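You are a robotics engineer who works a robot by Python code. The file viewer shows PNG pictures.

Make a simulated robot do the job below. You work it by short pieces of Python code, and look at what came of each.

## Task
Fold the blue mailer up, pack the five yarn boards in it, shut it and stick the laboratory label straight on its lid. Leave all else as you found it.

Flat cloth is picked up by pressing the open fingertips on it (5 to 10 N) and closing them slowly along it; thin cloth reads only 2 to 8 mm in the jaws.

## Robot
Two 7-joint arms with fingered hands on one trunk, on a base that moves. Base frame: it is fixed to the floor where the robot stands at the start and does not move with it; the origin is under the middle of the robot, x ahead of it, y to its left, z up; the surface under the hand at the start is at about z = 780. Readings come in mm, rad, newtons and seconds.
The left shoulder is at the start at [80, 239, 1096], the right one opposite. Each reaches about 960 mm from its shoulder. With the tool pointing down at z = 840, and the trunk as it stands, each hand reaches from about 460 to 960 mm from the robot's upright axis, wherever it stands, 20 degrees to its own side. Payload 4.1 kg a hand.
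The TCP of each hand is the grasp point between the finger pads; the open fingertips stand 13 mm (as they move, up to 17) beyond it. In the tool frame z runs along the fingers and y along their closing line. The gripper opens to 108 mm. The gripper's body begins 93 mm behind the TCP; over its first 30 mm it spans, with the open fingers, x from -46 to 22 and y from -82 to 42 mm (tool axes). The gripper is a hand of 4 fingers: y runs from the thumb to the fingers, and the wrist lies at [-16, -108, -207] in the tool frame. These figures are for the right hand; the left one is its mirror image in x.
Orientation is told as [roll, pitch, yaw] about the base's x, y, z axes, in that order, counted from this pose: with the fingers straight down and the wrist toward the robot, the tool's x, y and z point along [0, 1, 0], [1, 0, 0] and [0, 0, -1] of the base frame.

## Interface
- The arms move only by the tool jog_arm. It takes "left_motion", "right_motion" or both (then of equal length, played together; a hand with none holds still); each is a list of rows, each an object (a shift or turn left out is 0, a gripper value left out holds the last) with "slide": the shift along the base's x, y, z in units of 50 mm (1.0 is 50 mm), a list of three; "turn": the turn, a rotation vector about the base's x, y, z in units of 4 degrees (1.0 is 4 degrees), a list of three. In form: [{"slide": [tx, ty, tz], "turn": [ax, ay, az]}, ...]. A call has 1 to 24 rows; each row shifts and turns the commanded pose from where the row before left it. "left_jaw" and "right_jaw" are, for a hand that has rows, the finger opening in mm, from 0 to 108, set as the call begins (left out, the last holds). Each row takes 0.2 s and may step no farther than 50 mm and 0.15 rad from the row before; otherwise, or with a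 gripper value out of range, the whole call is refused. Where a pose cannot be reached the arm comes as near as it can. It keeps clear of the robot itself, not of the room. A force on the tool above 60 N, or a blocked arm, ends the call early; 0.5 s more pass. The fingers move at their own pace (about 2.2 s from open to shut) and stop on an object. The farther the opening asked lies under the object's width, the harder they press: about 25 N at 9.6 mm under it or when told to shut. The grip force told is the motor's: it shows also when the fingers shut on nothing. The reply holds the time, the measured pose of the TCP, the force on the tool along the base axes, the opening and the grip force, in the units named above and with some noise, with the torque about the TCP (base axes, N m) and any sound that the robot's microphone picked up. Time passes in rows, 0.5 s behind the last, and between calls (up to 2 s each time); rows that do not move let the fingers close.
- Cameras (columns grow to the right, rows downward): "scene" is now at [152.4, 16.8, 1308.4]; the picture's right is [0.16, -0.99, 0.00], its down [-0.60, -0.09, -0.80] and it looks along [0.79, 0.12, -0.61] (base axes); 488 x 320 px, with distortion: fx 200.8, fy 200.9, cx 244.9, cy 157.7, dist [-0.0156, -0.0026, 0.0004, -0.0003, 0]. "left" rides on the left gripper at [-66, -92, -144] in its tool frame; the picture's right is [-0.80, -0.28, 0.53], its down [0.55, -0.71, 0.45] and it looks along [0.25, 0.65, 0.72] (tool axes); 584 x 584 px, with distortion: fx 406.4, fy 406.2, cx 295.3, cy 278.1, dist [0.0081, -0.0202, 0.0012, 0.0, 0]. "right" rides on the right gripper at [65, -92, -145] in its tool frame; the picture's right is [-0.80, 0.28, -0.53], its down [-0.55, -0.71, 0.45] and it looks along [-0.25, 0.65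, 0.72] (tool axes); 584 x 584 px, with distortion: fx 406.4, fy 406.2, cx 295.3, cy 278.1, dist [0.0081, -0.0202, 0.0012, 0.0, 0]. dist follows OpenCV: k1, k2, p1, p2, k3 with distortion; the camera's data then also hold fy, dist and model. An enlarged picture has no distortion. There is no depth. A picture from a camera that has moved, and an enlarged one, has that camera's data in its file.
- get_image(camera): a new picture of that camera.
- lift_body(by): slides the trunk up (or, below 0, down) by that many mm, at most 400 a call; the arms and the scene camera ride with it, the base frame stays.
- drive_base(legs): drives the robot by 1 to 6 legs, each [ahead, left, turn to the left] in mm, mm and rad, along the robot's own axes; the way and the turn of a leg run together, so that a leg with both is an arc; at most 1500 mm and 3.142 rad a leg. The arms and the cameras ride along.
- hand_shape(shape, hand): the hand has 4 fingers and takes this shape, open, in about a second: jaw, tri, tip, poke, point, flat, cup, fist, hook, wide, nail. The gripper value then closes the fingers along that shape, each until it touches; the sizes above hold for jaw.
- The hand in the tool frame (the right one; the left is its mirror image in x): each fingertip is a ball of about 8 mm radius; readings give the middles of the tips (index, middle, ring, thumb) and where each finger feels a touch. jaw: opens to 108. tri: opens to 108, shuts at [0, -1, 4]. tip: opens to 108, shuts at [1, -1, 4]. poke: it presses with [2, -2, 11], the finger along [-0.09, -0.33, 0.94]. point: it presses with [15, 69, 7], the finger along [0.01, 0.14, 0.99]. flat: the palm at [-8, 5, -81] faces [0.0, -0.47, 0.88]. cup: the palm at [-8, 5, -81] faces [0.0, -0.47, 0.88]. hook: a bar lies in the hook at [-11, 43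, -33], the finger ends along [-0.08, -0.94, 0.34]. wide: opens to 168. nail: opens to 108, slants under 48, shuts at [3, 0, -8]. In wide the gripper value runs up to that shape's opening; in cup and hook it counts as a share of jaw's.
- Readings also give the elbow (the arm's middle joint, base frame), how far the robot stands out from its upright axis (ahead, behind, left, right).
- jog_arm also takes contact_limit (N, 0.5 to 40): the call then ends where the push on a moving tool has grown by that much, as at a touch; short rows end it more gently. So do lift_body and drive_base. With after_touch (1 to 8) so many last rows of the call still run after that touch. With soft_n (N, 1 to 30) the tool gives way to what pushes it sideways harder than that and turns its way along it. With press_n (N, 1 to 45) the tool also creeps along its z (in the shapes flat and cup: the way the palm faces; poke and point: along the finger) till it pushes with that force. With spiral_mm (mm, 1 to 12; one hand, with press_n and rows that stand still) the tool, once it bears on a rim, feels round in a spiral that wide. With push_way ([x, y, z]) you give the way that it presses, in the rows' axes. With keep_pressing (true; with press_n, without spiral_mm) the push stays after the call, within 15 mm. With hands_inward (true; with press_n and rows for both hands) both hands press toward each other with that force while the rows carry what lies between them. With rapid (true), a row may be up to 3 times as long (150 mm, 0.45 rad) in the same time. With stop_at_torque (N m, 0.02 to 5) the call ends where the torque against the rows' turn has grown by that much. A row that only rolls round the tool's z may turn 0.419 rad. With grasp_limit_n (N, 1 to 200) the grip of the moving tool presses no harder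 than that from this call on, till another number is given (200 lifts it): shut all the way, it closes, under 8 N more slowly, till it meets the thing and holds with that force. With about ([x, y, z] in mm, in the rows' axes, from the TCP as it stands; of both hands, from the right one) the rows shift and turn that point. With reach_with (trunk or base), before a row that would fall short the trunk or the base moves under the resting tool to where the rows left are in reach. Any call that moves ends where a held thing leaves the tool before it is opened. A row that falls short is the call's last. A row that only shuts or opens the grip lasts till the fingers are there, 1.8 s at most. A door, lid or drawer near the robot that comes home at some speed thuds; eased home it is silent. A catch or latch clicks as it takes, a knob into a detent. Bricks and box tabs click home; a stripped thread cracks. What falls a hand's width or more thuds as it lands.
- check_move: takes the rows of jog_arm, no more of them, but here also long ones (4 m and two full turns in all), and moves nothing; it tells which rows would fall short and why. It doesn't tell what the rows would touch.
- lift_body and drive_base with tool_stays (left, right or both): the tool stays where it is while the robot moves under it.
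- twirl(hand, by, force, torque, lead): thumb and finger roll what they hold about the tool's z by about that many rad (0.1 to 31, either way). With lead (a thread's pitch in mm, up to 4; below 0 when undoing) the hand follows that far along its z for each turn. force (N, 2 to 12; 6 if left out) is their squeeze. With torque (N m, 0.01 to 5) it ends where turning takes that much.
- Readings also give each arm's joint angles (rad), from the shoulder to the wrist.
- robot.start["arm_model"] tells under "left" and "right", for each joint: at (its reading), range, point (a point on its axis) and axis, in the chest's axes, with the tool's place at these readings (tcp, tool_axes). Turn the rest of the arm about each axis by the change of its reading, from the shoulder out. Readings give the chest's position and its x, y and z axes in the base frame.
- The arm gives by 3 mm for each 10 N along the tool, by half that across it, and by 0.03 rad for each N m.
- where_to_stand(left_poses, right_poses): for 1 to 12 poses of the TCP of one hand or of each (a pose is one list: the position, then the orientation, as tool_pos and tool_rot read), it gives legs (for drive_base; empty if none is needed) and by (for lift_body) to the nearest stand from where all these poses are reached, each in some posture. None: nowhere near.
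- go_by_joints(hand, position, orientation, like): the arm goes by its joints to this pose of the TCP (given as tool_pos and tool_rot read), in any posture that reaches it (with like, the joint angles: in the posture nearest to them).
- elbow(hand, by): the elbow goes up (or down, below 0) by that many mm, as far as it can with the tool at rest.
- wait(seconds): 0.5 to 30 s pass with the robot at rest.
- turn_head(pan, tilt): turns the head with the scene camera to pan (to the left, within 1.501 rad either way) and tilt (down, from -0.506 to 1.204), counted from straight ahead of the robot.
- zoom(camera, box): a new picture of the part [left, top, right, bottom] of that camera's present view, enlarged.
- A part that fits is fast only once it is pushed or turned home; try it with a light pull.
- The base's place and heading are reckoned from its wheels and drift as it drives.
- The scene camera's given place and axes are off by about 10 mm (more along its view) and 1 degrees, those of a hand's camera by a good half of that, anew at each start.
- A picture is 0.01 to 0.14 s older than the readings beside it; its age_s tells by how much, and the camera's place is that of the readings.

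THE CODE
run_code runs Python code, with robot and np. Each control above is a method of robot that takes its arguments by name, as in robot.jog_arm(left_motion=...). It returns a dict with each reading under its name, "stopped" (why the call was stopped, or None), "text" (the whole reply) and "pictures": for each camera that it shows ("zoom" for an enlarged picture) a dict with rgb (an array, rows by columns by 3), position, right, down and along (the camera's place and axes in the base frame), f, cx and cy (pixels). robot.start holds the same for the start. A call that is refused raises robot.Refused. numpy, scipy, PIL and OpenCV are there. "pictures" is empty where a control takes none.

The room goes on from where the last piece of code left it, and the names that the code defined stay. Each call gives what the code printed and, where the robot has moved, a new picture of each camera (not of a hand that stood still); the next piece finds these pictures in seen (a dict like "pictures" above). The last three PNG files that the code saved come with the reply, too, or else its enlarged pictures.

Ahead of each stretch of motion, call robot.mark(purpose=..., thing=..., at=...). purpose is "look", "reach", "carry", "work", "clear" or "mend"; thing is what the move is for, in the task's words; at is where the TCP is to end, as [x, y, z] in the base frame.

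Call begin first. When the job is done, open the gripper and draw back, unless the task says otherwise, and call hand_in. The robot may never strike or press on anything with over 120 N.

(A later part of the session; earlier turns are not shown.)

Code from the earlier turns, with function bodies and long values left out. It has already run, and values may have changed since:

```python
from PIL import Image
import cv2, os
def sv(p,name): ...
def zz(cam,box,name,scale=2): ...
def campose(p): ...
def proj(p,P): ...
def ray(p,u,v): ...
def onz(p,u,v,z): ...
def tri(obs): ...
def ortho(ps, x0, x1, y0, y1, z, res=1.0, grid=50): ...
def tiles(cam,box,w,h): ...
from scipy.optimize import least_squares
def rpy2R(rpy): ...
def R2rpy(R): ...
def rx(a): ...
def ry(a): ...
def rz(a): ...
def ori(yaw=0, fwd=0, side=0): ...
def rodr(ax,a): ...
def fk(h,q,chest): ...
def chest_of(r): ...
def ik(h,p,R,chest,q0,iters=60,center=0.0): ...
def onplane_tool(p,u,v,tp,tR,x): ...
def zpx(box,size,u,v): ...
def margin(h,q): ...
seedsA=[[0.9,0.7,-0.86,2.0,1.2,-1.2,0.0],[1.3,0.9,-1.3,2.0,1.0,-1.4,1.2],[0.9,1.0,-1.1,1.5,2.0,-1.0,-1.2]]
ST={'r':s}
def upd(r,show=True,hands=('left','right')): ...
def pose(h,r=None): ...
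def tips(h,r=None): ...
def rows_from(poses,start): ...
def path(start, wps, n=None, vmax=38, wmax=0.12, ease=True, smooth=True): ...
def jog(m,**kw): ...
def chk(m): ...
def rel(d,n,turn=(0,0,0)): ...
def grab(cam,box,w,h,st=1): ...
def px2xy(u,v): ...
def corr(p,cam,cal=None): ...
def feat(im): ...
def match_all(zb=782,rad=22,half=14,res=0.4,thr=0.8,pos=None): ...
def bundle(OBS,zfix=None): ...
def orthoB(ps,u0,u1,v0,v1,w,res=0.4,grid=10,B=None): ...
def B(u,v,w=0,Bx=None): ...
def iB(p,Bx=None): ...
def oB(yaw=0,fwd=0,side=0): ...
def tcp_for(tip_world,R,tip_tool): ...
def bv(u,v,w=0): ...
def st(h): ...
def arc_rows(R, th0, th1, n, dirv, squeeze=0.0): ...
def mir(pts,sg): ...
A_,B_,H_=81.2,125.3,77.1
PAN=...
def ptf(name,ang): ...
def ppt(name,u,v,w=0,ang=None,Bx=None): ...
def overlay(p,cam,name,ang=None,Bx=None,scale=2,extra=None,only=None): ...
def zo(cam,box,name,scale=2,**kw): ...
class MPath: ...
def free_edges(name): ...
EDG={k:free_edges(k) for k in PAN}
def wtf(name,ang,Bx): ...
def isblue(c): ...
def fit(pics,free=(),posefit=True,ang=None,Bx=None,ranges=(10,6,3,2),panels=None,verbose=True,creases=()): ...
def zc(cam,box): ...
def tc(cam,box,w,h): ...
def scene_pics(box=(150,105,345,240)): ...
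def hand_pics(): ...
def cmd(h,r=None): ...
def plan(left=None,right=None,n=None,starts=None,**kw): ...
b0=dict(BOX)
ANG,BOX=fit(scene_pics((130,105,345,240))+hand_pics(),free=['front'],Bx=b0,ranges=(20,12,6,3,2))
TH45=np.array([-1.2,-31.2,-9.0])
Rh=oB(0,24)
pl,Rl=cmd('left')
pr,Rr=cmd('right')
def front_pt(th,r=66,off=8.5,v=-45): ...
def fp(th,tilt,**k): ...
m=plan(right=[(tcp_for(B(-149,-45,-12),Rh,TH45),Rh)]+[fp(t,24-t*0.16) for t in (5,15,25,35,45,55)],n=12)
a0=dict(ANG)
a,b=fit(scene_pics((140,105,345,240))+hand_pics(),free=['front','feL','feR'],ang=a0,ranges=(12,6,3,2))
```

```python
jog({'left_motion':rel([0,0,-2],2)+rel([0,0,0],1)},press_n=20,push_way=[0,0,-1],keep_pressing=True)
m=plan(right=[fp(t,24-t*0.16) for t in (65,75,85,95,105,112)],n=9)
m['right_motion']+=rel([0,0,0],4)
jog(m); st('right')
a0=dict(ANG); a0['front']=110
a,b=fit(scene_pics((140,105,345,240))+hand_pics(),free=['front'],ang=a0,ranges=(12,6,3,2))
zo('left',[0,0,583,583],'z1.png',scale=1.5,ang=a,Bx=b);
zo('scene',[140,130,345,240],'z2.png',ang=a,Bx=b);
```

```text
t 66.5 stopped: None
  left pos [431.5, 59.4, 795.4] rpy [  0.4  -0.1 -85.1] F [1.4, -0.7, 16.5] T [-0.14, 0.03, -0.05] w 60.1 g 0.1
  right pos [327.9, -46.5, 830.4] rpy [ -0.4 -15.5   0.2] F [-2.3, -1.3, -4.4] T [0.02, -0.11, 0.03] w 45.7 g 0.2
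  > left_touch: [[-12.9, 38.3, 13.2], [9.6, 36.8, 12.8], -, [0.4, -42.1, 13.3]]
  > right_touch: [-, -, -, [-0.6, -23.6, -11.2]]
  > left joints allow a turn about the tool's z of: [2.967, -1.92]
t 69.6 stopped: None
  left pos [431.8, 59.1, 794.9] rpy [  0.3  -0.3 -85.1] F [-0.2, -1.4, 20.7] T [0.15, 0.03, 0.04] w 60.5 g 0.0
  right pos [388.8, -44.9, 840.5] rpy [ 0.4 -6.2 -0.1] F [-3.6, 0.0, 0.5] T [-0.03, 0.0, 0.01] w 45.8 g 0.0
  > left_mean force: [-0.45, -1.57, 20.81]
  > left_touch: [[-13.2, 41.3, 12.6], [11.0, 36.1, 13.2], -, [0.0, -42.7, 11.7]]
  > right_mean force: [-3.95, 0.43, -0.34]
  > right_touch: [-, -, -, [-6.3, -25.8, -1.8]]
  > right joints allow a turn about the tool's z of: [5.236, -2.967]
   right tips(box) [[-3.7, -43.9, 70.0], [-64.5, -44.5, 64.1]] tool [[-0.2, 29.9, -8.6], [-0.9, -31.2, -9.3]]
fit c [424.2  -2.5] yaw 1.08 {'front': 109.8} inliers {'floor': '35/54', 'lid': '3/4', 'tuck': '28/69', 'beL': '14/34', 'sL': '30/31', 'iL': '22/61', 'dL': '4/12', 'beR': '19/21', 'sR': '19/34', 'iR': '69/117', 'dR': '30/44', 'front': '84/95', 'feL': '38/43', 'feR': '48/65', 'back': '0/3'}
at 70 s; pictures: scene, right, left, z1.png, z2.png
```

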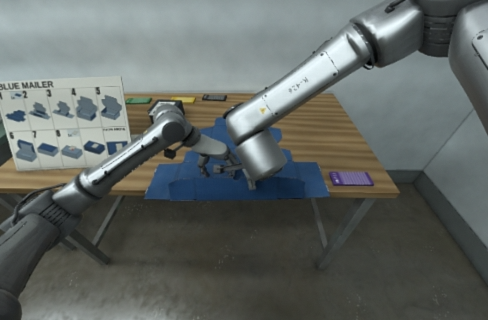

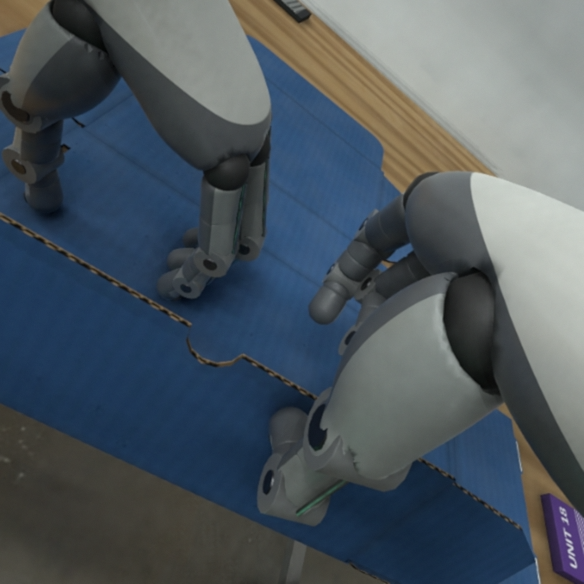

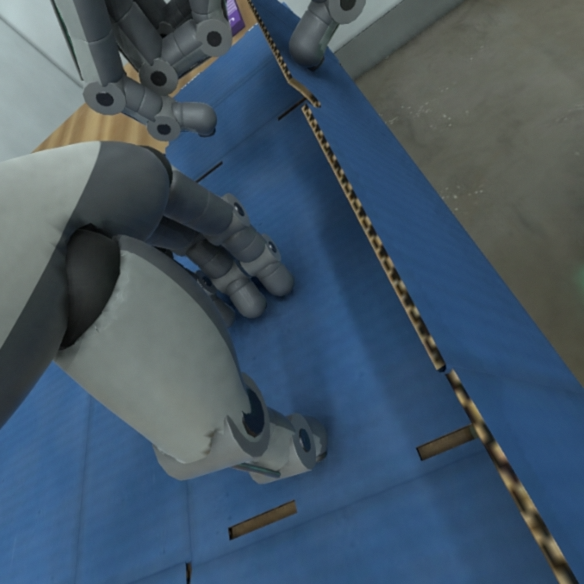

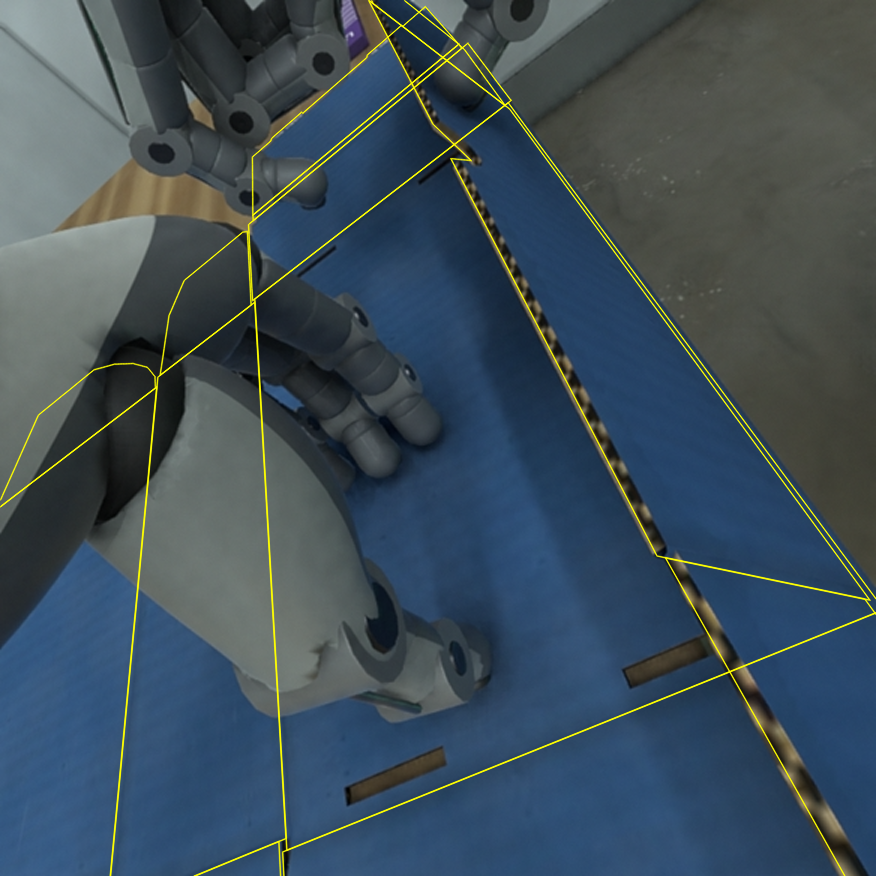

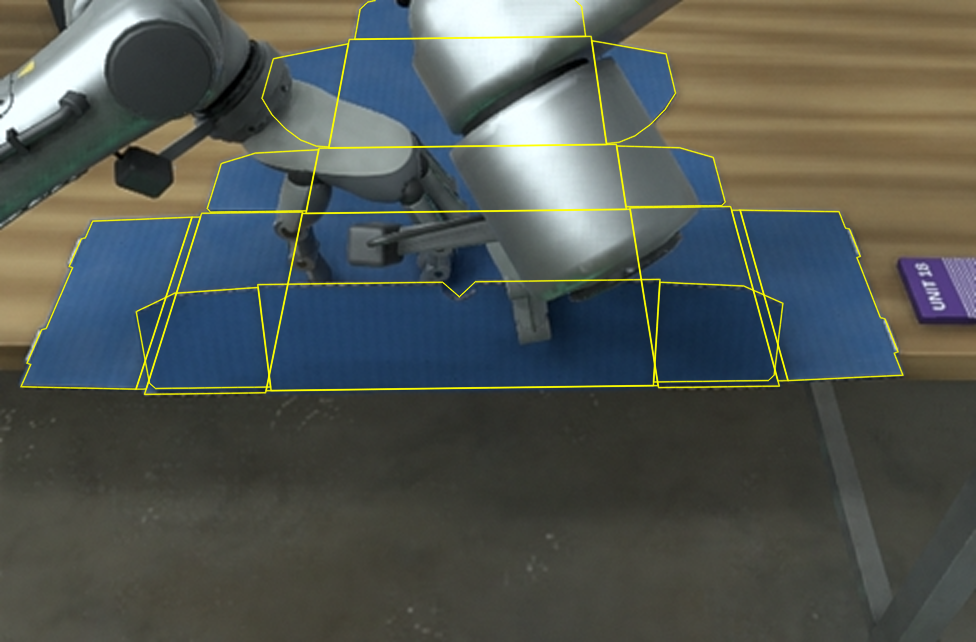

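```python
BOX=b; ANG=a
m=plan(right=[fp(t,6,r=64) for t in (100,88,76,68)],n=6)
m['right_motion']+=rel([0,0,0],3)
jog(m); st('right')
def scan(pics,name,vals,ang=None,Bx=None,panels=None):
    # coarse search of one crease angle by edge strength
    out=[]
    gs=[]
    for p in pics:
        im=cv2.GaussianBlur(np.asarray(p['rgb']).astype(np.float32)[...,2],(0,0),1.2); gs.append((cv2.Sobel(im,cv2.CV_32F,1,0),cv2.Sobel(im,cv2.CV_32F,0,1)))
    def kids(n): return [n]+[x for k in PAN if PAN[k][0]==n for x in kids(k)]
    for v in vals:
        a=dict(ang or ANG); a[name]=v; sc=0
        for k in (panels or kids(name)):
            E=[e for e in EDG[k] if not e[2]]
            if not E: continue
            R,t=wtf(k,a,Bx or BOX); L=np.array([[*e[0],-1] for e in E]); T_=np.array([[-e[1][1],e[1][0],0] for e in E])
            for p,(gx,gy) in zip(pics,gs):
                uv=proj(p,L@R.T+t); tv=proj(p,(L+T_)@R.T+t)-uv; tv/=np.linalg.norm(tv,axis=1)[:,None]+1e-9
                ok=(uv>1).all(1)&(uv[:,0]<gx.shape[1]-2)&(uv[:,1]<gx.shape[0]-2); i=uv[ok].round().astype(int)
                sc+=np.minimum(np.abs(gx[i[:,1],i[:,0]]*tv[ok,1]-gy[i[:,1],i[:,0]]*tv[ok,0]),40).sum()
        out.append(sc)
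    return float(vals[int(np.argmax(out))])
pics=scene_pics((140,105,345,240))+hand_pics()
a0=dict(ANG); a0['front']=scan(pics,'front',np.arange(60,112,1.)); print(a0['front'])
a,b=fit(pics,free=['front'],ang=a0,ranges=(6,3,2))
zo('scene',[140,130,345,240],'z2.png',ang=a,Bx=b);
```

```text
t 71.6 stopped: None
  left pos [431.7, 59.4, 795.2] rpy [  0.5  -0.6 -85.1] F [0.4, -0.7, 19.4] T [0.12, -0.01, -0.09] w 59.7 g 0.1
  right pos [344.2, -47.6, 831.3] rpy [-0.1 -6.1  1. ] F [-0.8, 0.0, 0.2] T [0.0, 0.0, 0.01] w 45.3 g 0.1
  > left_mean force: [0.97, -0.61, 20.26]
  > left_touch: [[-12.6, 39.1, 13.1], [10.7, 37.1, 13.2], -, [0.0, -42.0, 12.0]]
  > right_mean force: [-0.76, -0.26, 0.09]
  > right_touch: [-, -, -, [-1.4, -22.7, -9.7]]
  > right joints allow a turn about the tool's z of: [4.887, -2.793]
   right tips(box) [[-52.0, -43.8, 60.7], [-112.9, -45.8, 53.7]] tool [[-0.2, 29.9, -8.6], [-2.2, -31.4, -8.1]]
69.0
fit c [423.8  -2.2] yaw 1.01 {'front': 68.4} inliers {'floor': '57/85', 'lid': '2/4', 'tuck': '28/85', 'beL': '11/47', 'sL': '32/36', 'iL': '25/62', 'dL': '8/18', 'back': '1/7', 'beR': '25/44', 'sR': '29/46', 'iR': '72/120', 'dR': '17/30', 'front': '43/58', 'feL': '31/36', 'feR': '48/63'}
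at 72 s; pictures: scene, right, z2.png
```

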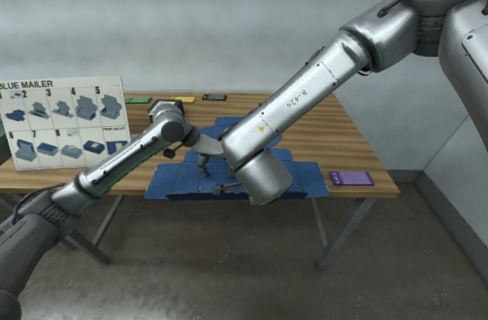

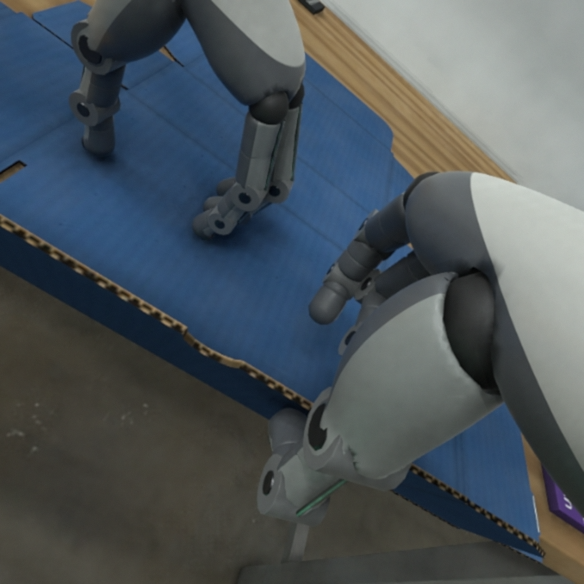

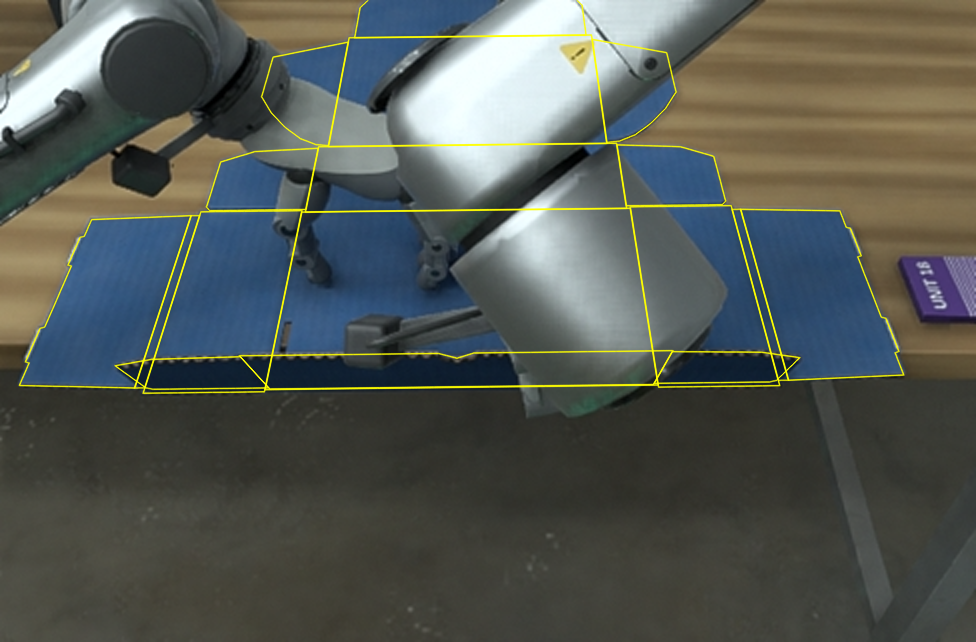

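```python
BOX=b; ANG=a
robot.mark(purpose='work',thing='blue mailer, front wall',at=list(fp(150,6,r=63,off=10)[0]))
m=plan(right=[fp(t,6,r=63,off=8.5+max(0,t-100)*0.035) for t in (85,100,115,130,142,150)],n=11)
m['right_motion']+=rel([0,0,0],4)
jog(m); st('right')
pics=scene_pics((140,105,345,240))+hand_pics()
a0=dict(ANG); a0['front']=scan(pics,'front',np.arange(130,165,1.)); print(a0['front'])
a,b=fit(pics,free=['front'],ang=a0,ranges=(6,3,2))
zo('scene',[140,130,345,240],'z2.png',ang=a,Bx=b);
```

```text
t 75.1 stopped: None
  left pos [431.8, 59.4, 795.3] rpy [  0.5  -0.3 -85.1] F [4.2, -1.5, 19.4] T [0.31, -0.05, -0.02] w 60.4 g 0.0
  right pos [420.8, -45.8, 822.4] rpy [-0.2 -4.9  1. ] F [-12.1, -1.0, 15.5] T [-0.05, 0.43, -0.02] w 46.6 g 0.0
  > left_mean force: [4.51, -1.0, 19.28]
  > left_touch: [[-12.7, 38.3, 12.9], [10.2, 36.4, 12.5], -, [-0.4, -43.4, 13.2]]
  > right_mean force: [-11.24, -0.65, 14.84]
  > right_touch: [-, -, -, [-3.4, -28.9, -0.4]]
  > right joints allow a turn about the tool's z of: [5.061, -2.793]
   right tips(box) [[25.3, -43.7, 51.2], [-37.2, -45.1, 46.0]] tool [[-0.2, 29.9, -8.6], [-1.6, -32.8, -8.7]]
143.0
fit c [425.1  -1.9] yaw 1.63 {'front': 143.0} inliers {'floor': '40/54', 'front': '115/124', 'lid': '1/4', 'tuck': '32/78', 'feL': '31/38', 'beL': '17/29', 'sL': '28/29', 'iL': '30/61', 'dL': '3/11', 'beR': '16/28', 'sR': '14/37', 'iR': '44/102', 'dR': '20/31', 'feR': '39/46', 'back': '2/5'}
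at 75 s; pictures: scene, right, z2.png
```

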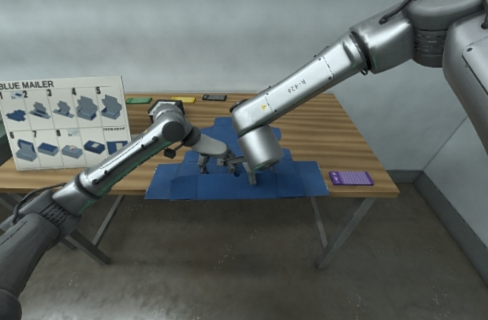

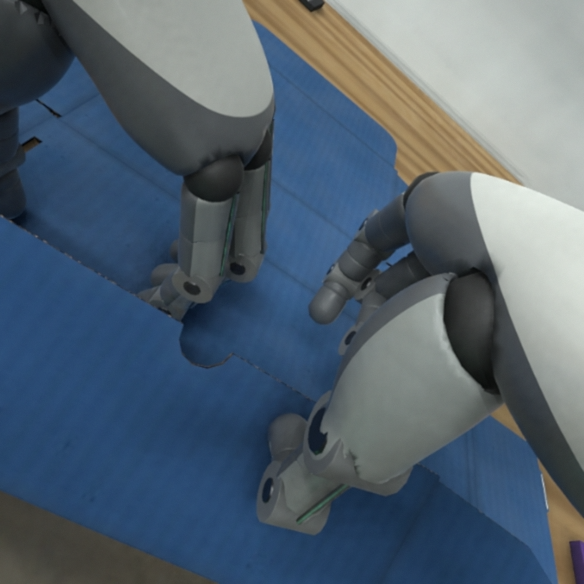

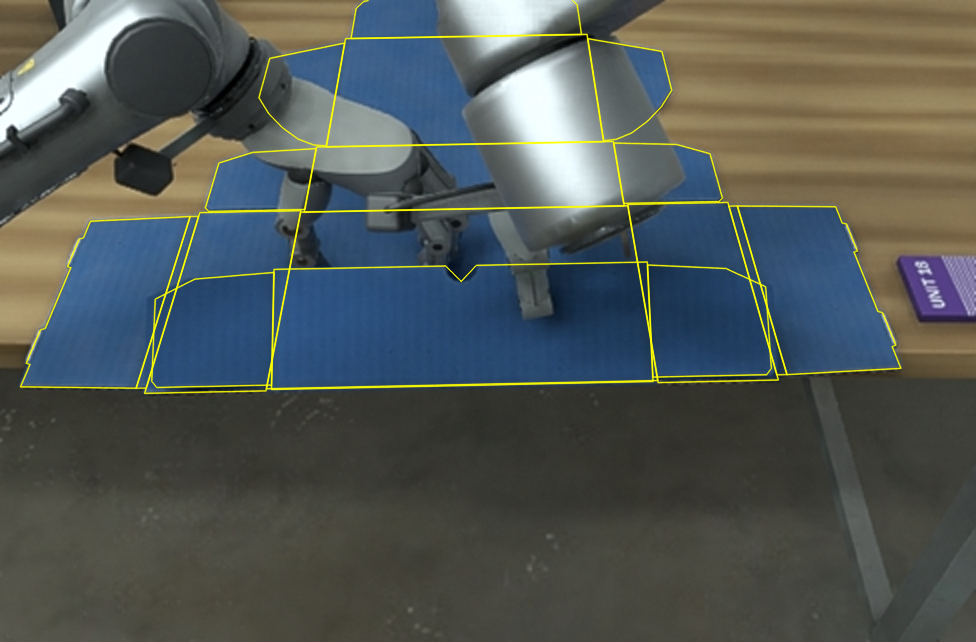

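```python
BOX=b; ANG=a
robot.mark(purpose='clear',thing='blue mailer, front wall',at=list(fp(65,6,r=64)[0]))
m=plan(right=[fp(t,6,r=64,off=8.5+max(0,t-100)*0.035) for t in (130,110,90,75,64)],n=9)
m['right_motion']+=rel([0,0,0],3)
jog(m); st('right')
pics=scene_pics((140,105,345,240))+hand_pics()
a0=dict(ANG); a0['front']=scan(pics,'front',np.arange(60,112,1.)); print(a0['front'])
a,b=fit(pics,free=['front'],ang=a0,ranges=(6,3,2))
zo('scene',[140,130,345,240],'z2.png',ang=a,Bx=b);
```

```text
t 78.0 stopped: None
  left pos [431.7, 59.1, 795.4] rpy [  0.4  -0.3 -85.1] F [1.6, -1.8, 21.9] T [0.38, -0.02, -0.06] w 61.6 g 0.1
  right pos [342.6, -48.4, 826.5] rpy [-0.2 -5.9  1.4] F [0.3, -0.7, 0.1] T [-0.04, -0.02, -0.05] w 45.6 g 0.1
  > left_mean force: [1.46, -1.8, 20.38]
  > left_touch: [[-13.9, 40.5, 13.0], [10.3, 37.3, 12.7], -, [0.6, -43.1, 12.6]]
  > right_mean force: [-0.1, -0.22, 0.2]
  > right joints allow a turn about the tool's z of: [4.887, -2.793]
   right tips(box) [[-55.0, -44.4, 55.8], [-114.9, -44.5, 49.6]] tool [[-0.2, 29.9, -8.6], [-0.6, -30.4, -8.6]]
75.0
fit c [425.1  -1.8] yaw 1.62 {'front': 74.1} inliers {'floor': '58/78', 'lid': '3/4', 'tuck': '45/91', 'beL': '13/40', 'sL': '39/42', 'iL': '34/61', 'dL': '9/16', 'back': '4/7', 'beR': '26/37', 'sR': '22/31', 'iR': '66/113', 'dR': '16/24', 'front': '30/51', 'feL': '17/37', 'feR': '12/52'}
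at 78 s; pictures: scene, right, z2.png
```

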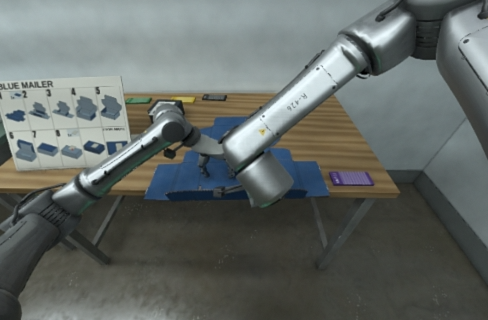

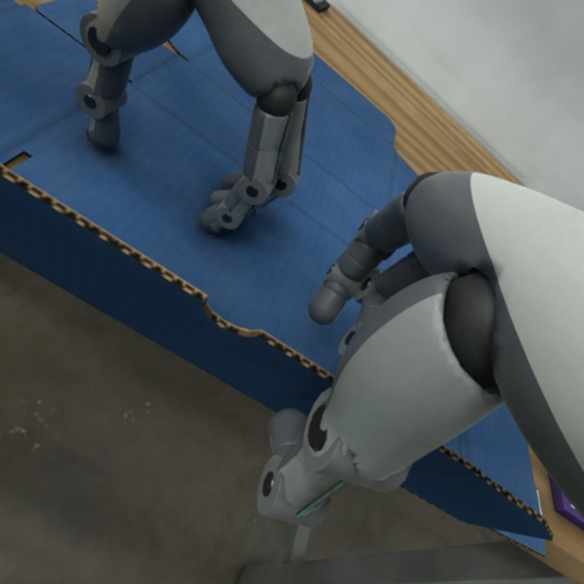

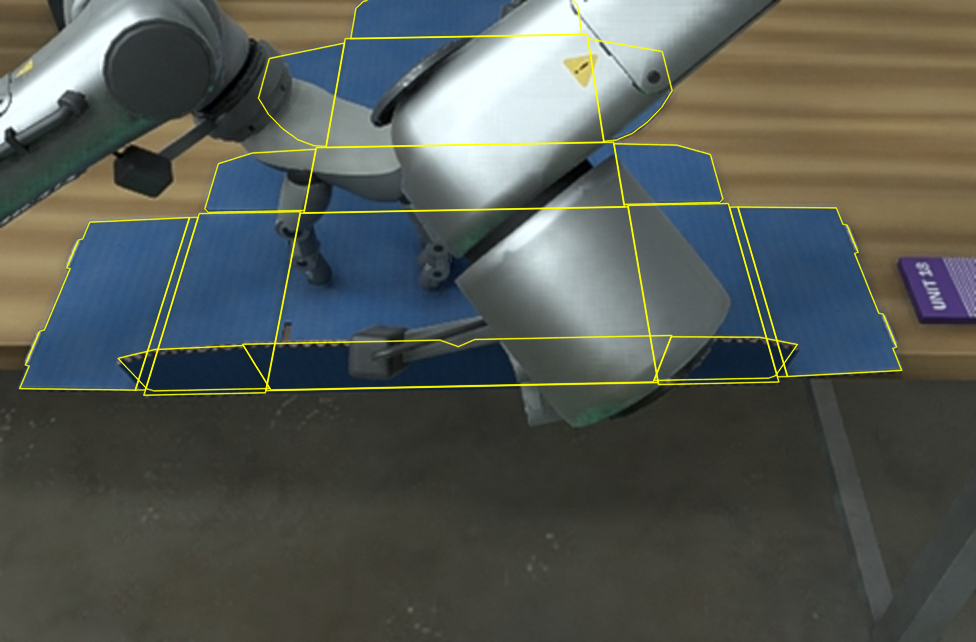

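```python
BOX=b; ANG=a; ANG['front']=74.5
FT_R=np.array([-10,114,-21.])   # middle fingertip of the flat hand, first guess
Rf=oB(62,0)
tgt=tcp_for(B(225,-235,60),Rf,FT_R)
ch=chest_of(ST['r'])
for nm,p,R in [('pre',tgt,Rf),('under',tcp_for(B(240,-160,10),Rf,FT_R),Rf),('under50',tcp_for(B(240,-160,10),oB(50,5),FT_R),oB(50,5)),('up',tcp_for(B(110,-140,150),oB(85),FT_R),oB(85)),('over',tcp_for(B(-10,-110,130),oB(90),FT_R),oB(90))]:
    for sd in seedsA[:1]+seedsA[2:]:
        q,ep,er,pts=ik('right',p,R,ch,sd,iters=80,center=0.15); print(nm,p.round(0),round(ep,1),q,round(margin('right',q),2),pts[3].round(0),pts[5].round(0))
robot.mark(purpose='reach',thing='blue mailer, lid and back wall',at=list(tgt))
pr,Rr=cmd('right')
m=plan(right=[(pr+[3,-10,55],oB(0,3)),([420,-220,940],oB(10,0)),([470,-350,950],oB(25,0))])
chk(m); jog(m)
print(ST['r']['right_joint angles'])
```

```text
pre [ 597. -328.  821.] 0.0 [ 1.02  0.86 -0.73  1.26  1.62 -1.22 -0.68] 0.78 [ 227. -501. 1008.] [ 564. -432. 1028.]
pre [ 597. -328.  821.] 0.0 [ 1.13  0.94 -0.98  1.26  1.8  -1.08 -0.7 ] 0.92 [ 230. -511. 1049.] [ 564. -432. 1028.]
under [ 610. -253.  771.] 0.0 [ 1.01  0.72 -0.79  1.22  1.51 -1.13 -0.62] 0.87 [ 247. -455.  979.] [ 576. -357.  978.]
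under [ 610. -253.  771.] 0.0 [ 1.13  0.8  -1.05  1.22  1.72 -0.98 -0.63] 1.03 [ 254. -468. 1022.] [ 576. -357.  978.]
under50 [ 592. -236.  761.] 0.0 [ 0.87  0.76 -0.76  1.47  1.29 -0.97 -0.26] 1.03 [ 213. -483.  944.] [ 527. -345.  958.]
under50 [ 592. -236.  761.] 0.0 [ 1.1   0.91 -1.21  1.49  1.52 -0.68 -0.19] 1.03 [ 230. -505. 1028.] [ 527. -345.  958.]
up [ 522. -252.  911.] 0.0 [ 1.13  0.94 -0.76  1.53  1.85 -1.39 -0.75] 0.62 [ 230. -512. 1056.] [ 532. -361. 1118.]
up [ 522. -252.  911.] 0.0 [ 1.23  1.   -0.95  1.53  1.96 -1.28 -0.79] 0.73 [ 228. -519. 1091.] [ 532. -361. 1118.]
over [ 411. -226.  891.] 0.0 [ 0.97  1.08 -0.72  1.97  1.84 -1.29 -0.59] 0.54 [ 180. -561. 1039.] [ 431. -334. 1098.]
over [ 411. -226.  891.] 0.0 [ 1.15  1.18 -0.99  1.97  1.95 -1.11 -0.65] 0.54 [ 180. -569. 1097.] [ 431. -334. 1098.]
right hand would fall short: row 13 (row 13: joint 7 at its end (1 is at the shoulder); short by 10.0 mm and 0.017 rad; another posture of the arm reaches the last pose; with reach_with the robot looks for a place from which the rows are in reach)
right fingertips at the last pose, as now bent (base frame): [[497.0, -336.0, 959.0], [471.0, -360.0, 1002.0], [475.0, -378.0, 1011.0], [443.0, -364.0, 960.0]]
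t 82.1 stopped: None
  left pos [431.6, 59.3, 795.3] rpy [  0.4  -0.2 -85.1] F [0.6, 2.4, 21.4] T [0.19, 0.03, -0.15] w 60.2 g 0.1
  right pos [467.7, -339.6, 949.7] rpy [ 0.3 -0.1 25.8] F [-0.1, 0.2, -0.1] T [0.01, 0.0, 0.02] w 45.6 g 0.1
  > left_touch: [[-13.7, 38.7, 12.9], [10.8, 36.4, 12.8], -, [0.0, -42.8, 13.3]]
  > right hand out of reach, approached as far as the arm can: row 13 (row 13: joint 7 at its end (1 is at the shoulder); short by 10.0 mm and 0.017 rad)
  > right joints allow a turn about the tool's z of: [6.283, 0.0]
[1.443, 1.464, -1.414, 1.731, -1.443, 0.815, -2.997]
at 82 s; pictures: scene, right
```

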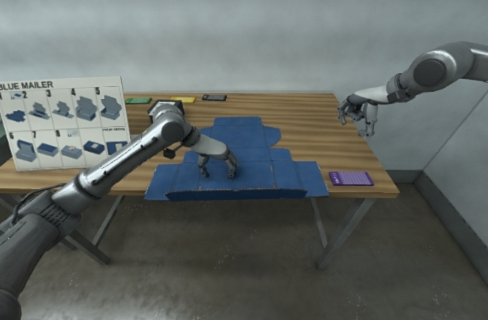

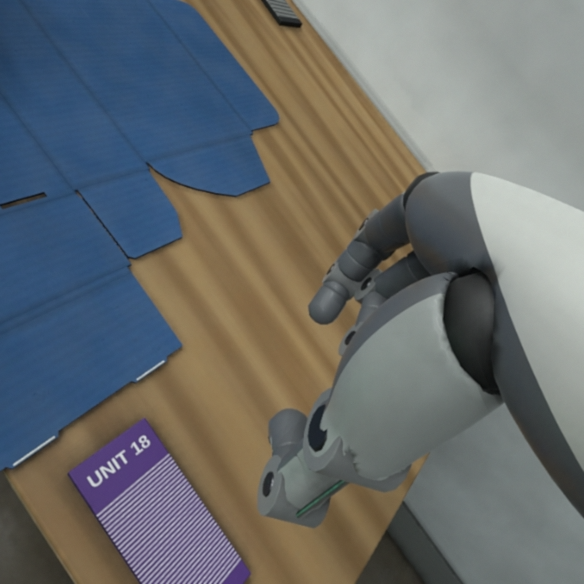

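```python
p=tgt+[0,0,45]
r=upd(robot.go_by_joints(hand='right',position=[float(v) for v in p],orientation=[float(v) for v in R2rpy(Rf)],like=[1.13,0.94,-0.98,1.26,1.8,-1.08,-0.7]))
print(r['right_joint angles'])
r=upd(robot.hand_shape(shape='flat',hand='right'))
print(r['right_fingertips'])
pics=scene_pics((140,105,345,240))+hand_pics()
a,b=fit(pics,free=['front'],ranges=(6,3,2))
zs=zo('scene',[270,90,390,170],'z2.png',ang=a,Bx=b,extra=tips('right'));
```

```text
t 87.0 stopped: None
  left pos [431.6, 59.2, 794.9] rpy [  0.4  -0.3 -85. ] F [0.8, 1.7, 20.4] T [0.2, -0.03, -0.04] w 59.9 g 0.0
  right pos [597.2, -327.4, 867.3] rpy [-0.1 -0.1 63.7] F [0.6, 0.1, -0.6] T [0.02, 0.0, -0.01] w 45.7 g 0.1
  > left_touch: [[-12.7, 37.6, 13.4], [11.1, 39.1, 12.0], -, [-0.3, -42.9, 12.1]]
[1.192, 0.998, -0.995, 1.316, 1.838, -1.112, -0.653]
t 87.9 stopped: None
  left pos [431.5, 58.9, 795.0] rpy [  0.6  -0.5 -85. ] F [0.2, 1.1, 19.0] T [0.02, -0.07, -0.02] w 60.6 g 0.1
  right pos [597.2, -327.4, 867.5] rpy [-0.1 -0.1 63.7] F [-0.3, 1.4, 0.2] T [0.04, 0.01, 0.01] w 103.5 g 0.0
  > left_touch: [[-13.8, 40.1, 12.3], [10.4, 37.8, 12.7], -, [0.2, -42.8, 11.9]]
[[10.8, 99.0, -20.9], [-11.5, 107.4, -13.8], [-35.2, 98.0, -19.4], [13.3, 50.3, -25.9]]
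fit c [424.6  -2.5] yaw 1.61 {'front': 74.4} inliers {'floor': '89/111', 'lid': '2/6', 'tuck': '61/114', 'beL': '14/26', 'sL': '25/28', 'iL': '20/61', 'dL': '17/30', 'back': '4/7', 'beR': '45/82', 'sR': '33/57', 'iR': '105/132', 'dR': '26/79', 'front': '35/61', 'feL': '24/38', 'feR': '22/45'}
at 88 s; pictures: scene, right, z2.png
```

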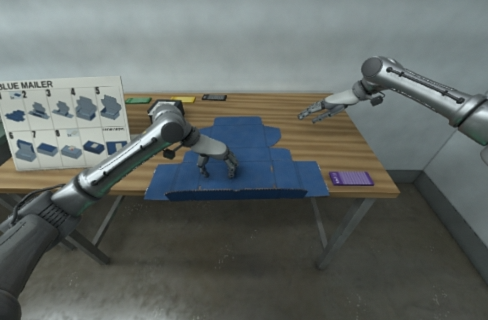

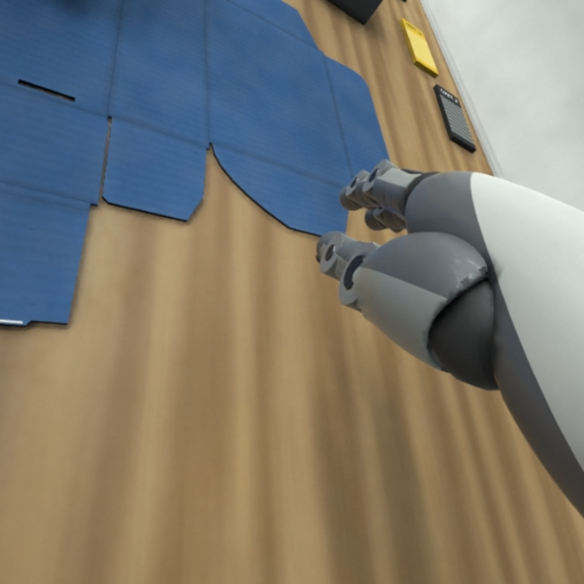

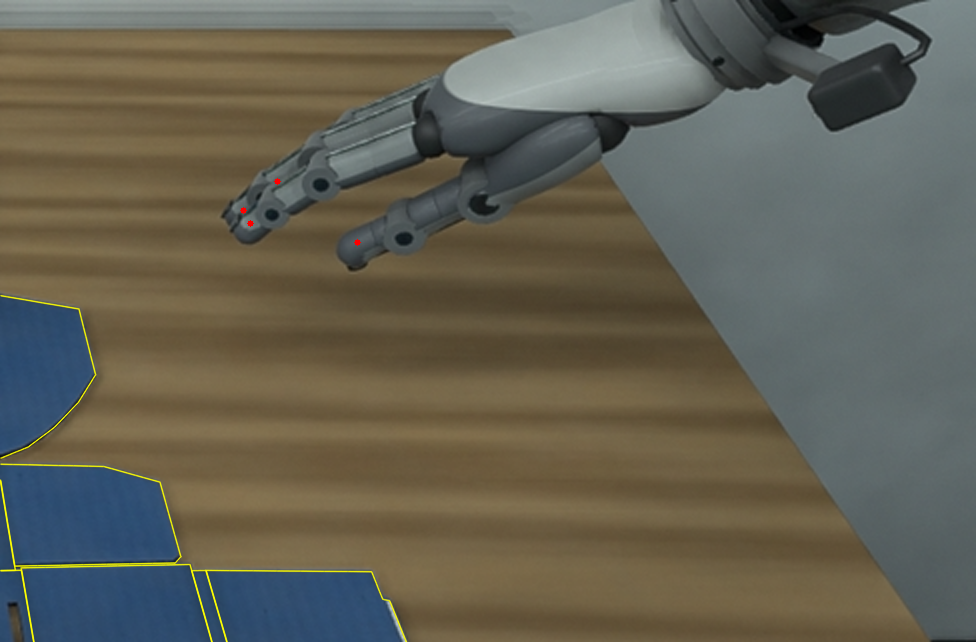

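```python
BOX=b; ANG=a
IF=np.array([10.8,99,-20.9]); 
NL=np.array([[-12.7,39,13.0],[0.1,-42.7,12.4],[10.8,37,12.8]])  # left jaw 60: index, thumb, middle nails
Rs=oB(-81,0,12)
print((NL@Rs.T))
ps=tcp_for(B(-68,58,1.5),Rs,NL[:2].mean(0)); print(iB(NL@Rs.T+ps))
Rp=oB(65,24)
pp=tcp_for(B(262,-215,45),Rp,IF)
robot.mark(purpose='work',thing='blue mailer, overhanging floor',at=list(ps))
pl,Rl=pose('left')
m=plan(left=[(pl+[-8,0,10],oB(-84,0,3)),(ps+[8,0,9],Rs),(ps,Rs)],right=[(pp,Rp)],n=7)
chk(m); jog(m)
r=jog({'left_motion':rel([0,0,-5],4)+rel([0,0,0],6)},press_n=12,push_way=[0,0,-1],keep_pressing=True); st('left'); st('right')
zo('scene',[140,80,345,240],'z2.png');
```

```text
[[ -2.37 -40.12 -15.36]
 [ -5.23  42.46 -12.11]
 [ 19.81 -33.93 -10.27]]
[[-67.73  16.68  -0.12]
 [-68.27  99.32   3.12]
 [-45.38  22.25   4.96]]
every row is in reach
left fingertips at the last pose, as now bent (base frame): [[358.0, 16.0, 788.0], [376.0, 18.0, 792.0], [392.0, 21.0, 799.0], [356.0, 93.0, 792.0]]
right fingertips at the last pose, as now bent (base frame): [[693.0, -211.0, 826.0], [718.0, -210.0, 824.0], [735.0, -228.0, 824.0], [672.0, -253.0, 811.0]]
t 92.1 stopped: None
  left pos [358.8, 54.8, 797.6] rpy [ 11.7  -0.4 -79.4] F [1.7, 1.2, 7.7] T [-0.26, 0.01, 0.07] w 59.2 g 0.0
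  right pos [670.8, -290.9, 766.3] rpy [ -0.2 -23.9  66.6] F [0.5, -0.2, -0.7] T [0.02, -0.03, 0.04] w 0.0 g 0.0
  > left_touch: [[-12.9, 38.5, 13.3], -, -, -]
  > left joints allow a turn about the tool's z of: [4.363, -2.094]
  > right joints allow a turn about the tool's z of: [0.0, 0.0]
t 94.4 stopped: None
  left pos [358.0, 53.3, 793.0] rpy [ 11.9  -0.9 -79.4] F [-0.9, 3.7, 12.9] T [-0.44, -0.08, -0.02] w 59.2 g 0.1
  right pos [669.9, -289.7, 766.6] rpy [ -0.2 -23.9  66.7] F [0.3, -0.2, 0.8] T [-0.03, 0.0, -0.01] w 0.0 g 0.0
  > left_mean force: [-0.56, 2.61, 12.42]
  > left_touch: [[-13.7, 40.0, 13.0], [11.0, 35.6, 13.8], -, -]
  > right_mean force: [-0.08, -0.12, -0.13]
  > left joints allow a turn about the tool's z of: [4.363, -2.094]
   left tips(box) [[-66.7, 20.4, 4.2], [-66.6, 96.1, 8.2]] tool [[-8.7, 36.4, 5.4], [4.0, -38.3, 2.8]]
   right tips(box) [[261.0, -213.5, 45.9], [239.9, -254.3, 33.6]] tool [[12.2, 100.9, -22.7], [14.1, 54.0, -30.0]]
at 94 s; pictures: scene, right, left, z2.png
```

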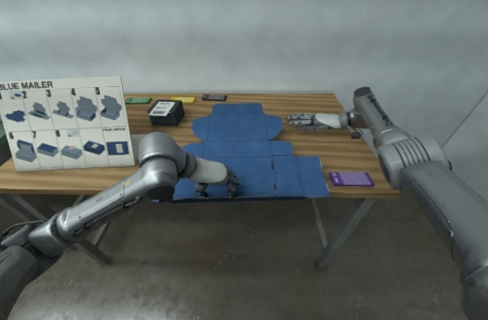

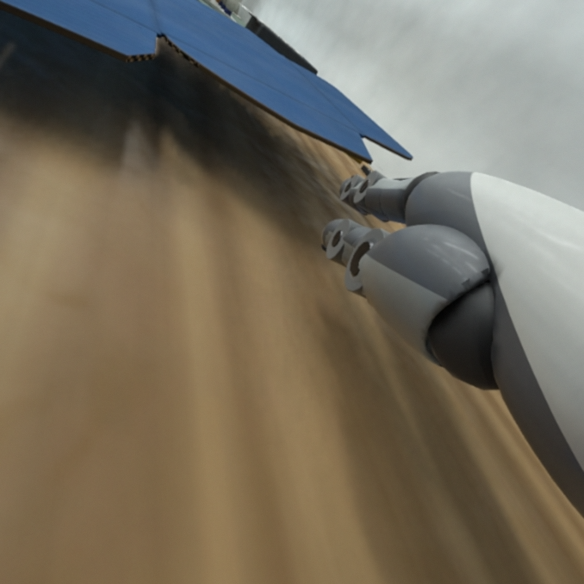

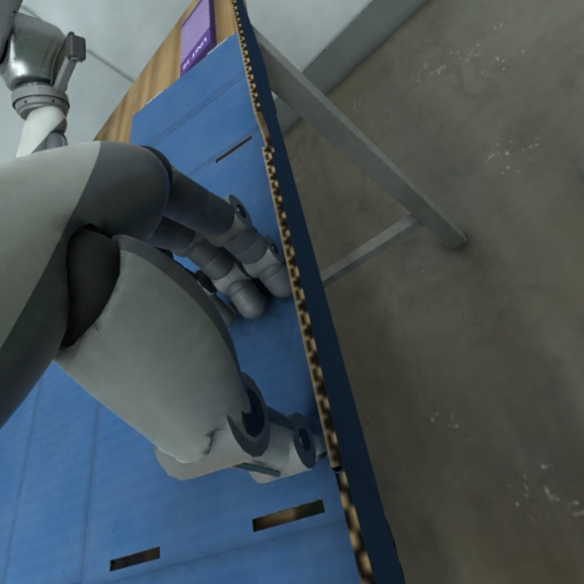

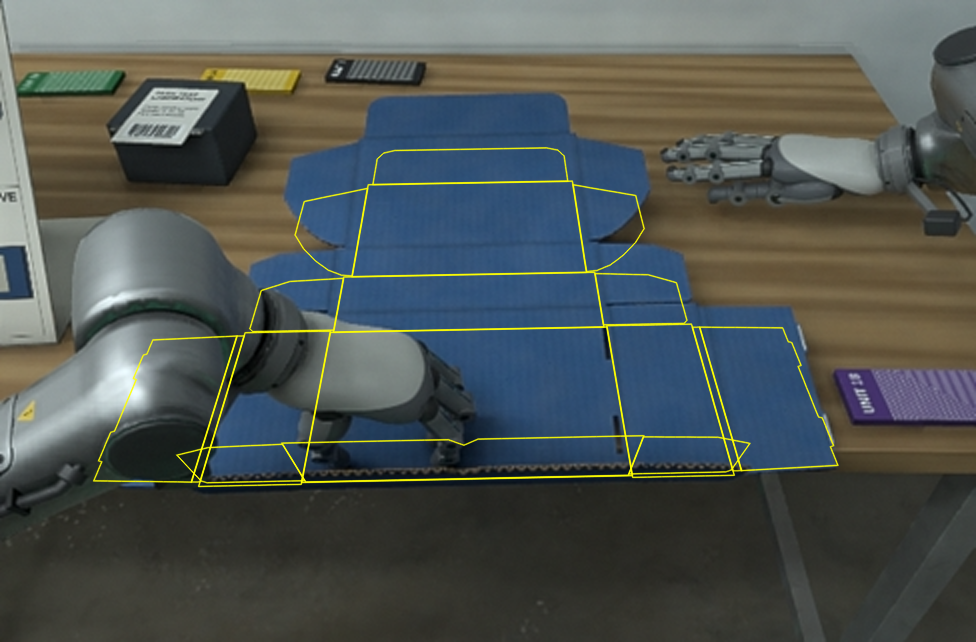

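```python
def RB(Bx): return rz(Bx['yaw'])@ry(-Bx.get('pitch',0))@rx(Bx.get('roll',0))
def B(u,v,w=0,Bx=None):
    Bx=Bx or BOX; return RB(Bx)@np.array([u,v,w],float)+np.array([*Bx['c'],Bx['z']])
def iB(p,Bx=None):
    Bx=Bx or BOX; return (np.asarray(p,float)-np.array([*Bx['c'],Bx['z']]))@RB(Bx)
def wtf(name,ang,Bx):
    R,t=ptf(name,ang); Rb=RB(Bx); return Rb@R,Rb@t+np.array([*Bx['c'],Bx['z']])
def fit(pics,free=(),posefit=True,ang=None,Bx=None,ranges=(10,6,3,2),panels=None,verbose=True,creases=(),bfree=()):
    ang=dict(ang or ANG); Bx=dict(Bx or BOX); free=list(free); bfree=list(bfree)
    ims=[cv2.GaussianBlur(np.asarray(p['rgb']).astype(np.float32),(0,0),0.8) for p in pics]
    def setx(x):
        a=dict(ang); b=dict(Bx); i=0
        if posefit: b['c']=Bx['c']+x[:2]; b['yaw']=Bx['yaw']+x[2]; i=3
        for j,k in enumerate(free): a[k]=ang[k]+x[i+j]
        for j,k in enumerate(bfree): b[k]=Bx.get(k,0)+x[i+len(free)+j]
        return a,b
    x=np.zeros(3*posefit+len(free)+len(bfree))
    for rg in ranges:
        a,b=setx(x); T={k:wtf(k,a,b) for k in PAN}; M=[]
        for pi,(p,im) in enumerate(zip(pics,ims)):
            C=np.array(p['position'])
            for k in (panels or PAN):
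                R,t=T[k]; E=[e for e in EDG[k] if (not e[2]) or k in creases]
                if not E: continue
                w=0. if (C-t)@R[:,2]>0 else -2.2
                L=np.array([[*e[0],w] for e in E]); N=np.array([[*e[1],0] for e in E]); X=L@R.T+t
                uv=proj(p,X); ok=(uv>5).all(1)&(uv[:,0]<im.shape[1]-5)&(uv[:,1]<im.shape[0]-5)
                if not ok.any(): continue
                D=X-C; dist=np.linalg.norm(D,axis=1); ok&=np.abs(D@R[:,2])/dist>0.08
                for k2 in PAN:
                    if k2==k: continue
                    R2,t2=T[k2]; c2=(C-t2)@R2; d2=D@R2; sx=(-1-c2[2])/np.where(np.abs(d2[:,2])<1e-9,1e-9,d2[:,2])
                    hit=(sx>0)&(sx<1-4/dist)
                    if hit.any(): ok&=~(hit&MPath(np.array(PAN[k2][2])).contains_points((c2+d2*sx[:,None])[:,:2]))
                Tn=np.c_[-N[:,1],N[:,0],N[:,2]]
                tv=proj(p,X+Tn@R.T)-uv; nv=np.c_[tv[:,1],-tv[:,0]]; nv/=np.linalg.norm(nv,axis=1)[:,None]+1e-9
                nv*=np.sign(((proj(p,X+N@R.T)-uv)*nv).sum(1))[:,None]
                for j in np.where(ok)[0]:
                    ppm=p['f']/dist[j]; kk=max(3,rg*ppm); ss=np.arange(-kk-2,kk+2.01,0.5)
                    q=uv[j]+np.outer(ss,nv[j])
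                    if q.min()<0 or q[:,0].max()>im.shape[1]-1 or q[:,1].max()>im.shape[0]-1: continue
                    pr=cv2.remap(im,q[:,0].astype(np.float32)[None],q[:,1].astype(np.float32)[None],cv2.INTER_LINEAR)[0]
                    g=np.abs(pr[4:]-pr[:-4]); g=np.maximum(g[:,2],0.7*g[:,0]); g=g*isblue(pr[np.maximum(np.arange(len(g))-2,0)])
                    sc=g*np.exp(-0.5*(ss[2:-2]/kk)**2); jj=int(np.argmax(sc))
                    if g[jj]<7 or jj in (0,len(g)-1): continue
                    M.append((pi,k,L[j],uv[j]+ss[2+jj]*nv[j],nv[j],ppm))
        groups={}
        for m_ in M: groups.setdefault((m_[0],m_[1]),[]).append(m_)
        G=[(pics[pi],k,*[np.array([m_[i] for m_ in ms]) for i in (2,3,4,5)]) for (pi,k),ms in groups.items()]
        def f(x):
            a,b=setx(x); T={k:wtf(k,a,b) for k in {g[1] for g in G}}
            return np.concatenate([((proj(p,L@T[k][0].T+T[k][1])-U)*Nv).sum(1)/pp for p,k,L,U,Nv,pp in G]+[x*0.02])
        x=least_squares(f,x,loss='cauchy',f_scale=max(0.4,rg/6)).x
    a,b=setx(x); rs=f(x)[:-len(x)]
    if verbose:
        cnt={}; i=0
        for g in G:
            n=len(g[2]); c_=cnt.setdefault(g[1],[0,0]); c_[0]+=int((np.abs(rs[i:i+n])<1.0).sum()); c_[1]+=n; i+=n
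        print('fit c',b['c'].round(1),'yaw',round(b['yaw'],2),{k:round(float(b[k]),1) for k in bfree},{k:round(float(a[k]),1) for k in free},'inl',' '.join('%s:%d/%d'%(k,*v) for k,v in cnt.items()))
    return a,b
pics=scene_pics((140,90,345,220))+hand_pics()
b0=dict(BOX); b0['pitch']=12; b0['z']=782.3+49*np.sin(np.radians(12)); b0['c']=BOX['c']+[-1.5,0]
a,b=fit(pics,free=['front','back'],bfree=['pitch','z'],Bx=b0,ranges=(16,10,6,3,2))
zo('scene',[140,80,345,240],'z2.png',ang=a,Bx=b);zo('right',[0,0,583,583],'z1.png',scale=1.5,ang=a,Bx=b)
print(ST['r']['right_joint angles'],ppt('dR',227,-181,-2,a,b),ppt('dR',287,-181,-2,a,b),tips('right'))
```

```text
fit c [422.8  -3.4] yaw 1.94 {'pitch': 13.0, 'z': 792.6} {'front': 75.3, 'back': -4.5} inl floor:56/82 back:9/10 lid:5/8 tuck:102/137 beL:22/29 sL:20/27 dL:49/66 beR:78/81 sR:45/62 iR:78/106 dR:83/88 front:49/68 feL:27/33 iL:4/4 feR:28/38
[1.121, 0.489, -0.148, 0.429, 1.555, -1.314, -1.421] [ 652.5  -176.66  830.28] [ 711.82 -174.64  839.08] [[ 691.5  -208.55  828.19]
 [ 718.48 -206.87  831.71]
 [ 735.49 -224.96  832.55]
 [ 671.6  -249.89  815.86]]
at 94 s; pictures: z2.png, z1.png
```

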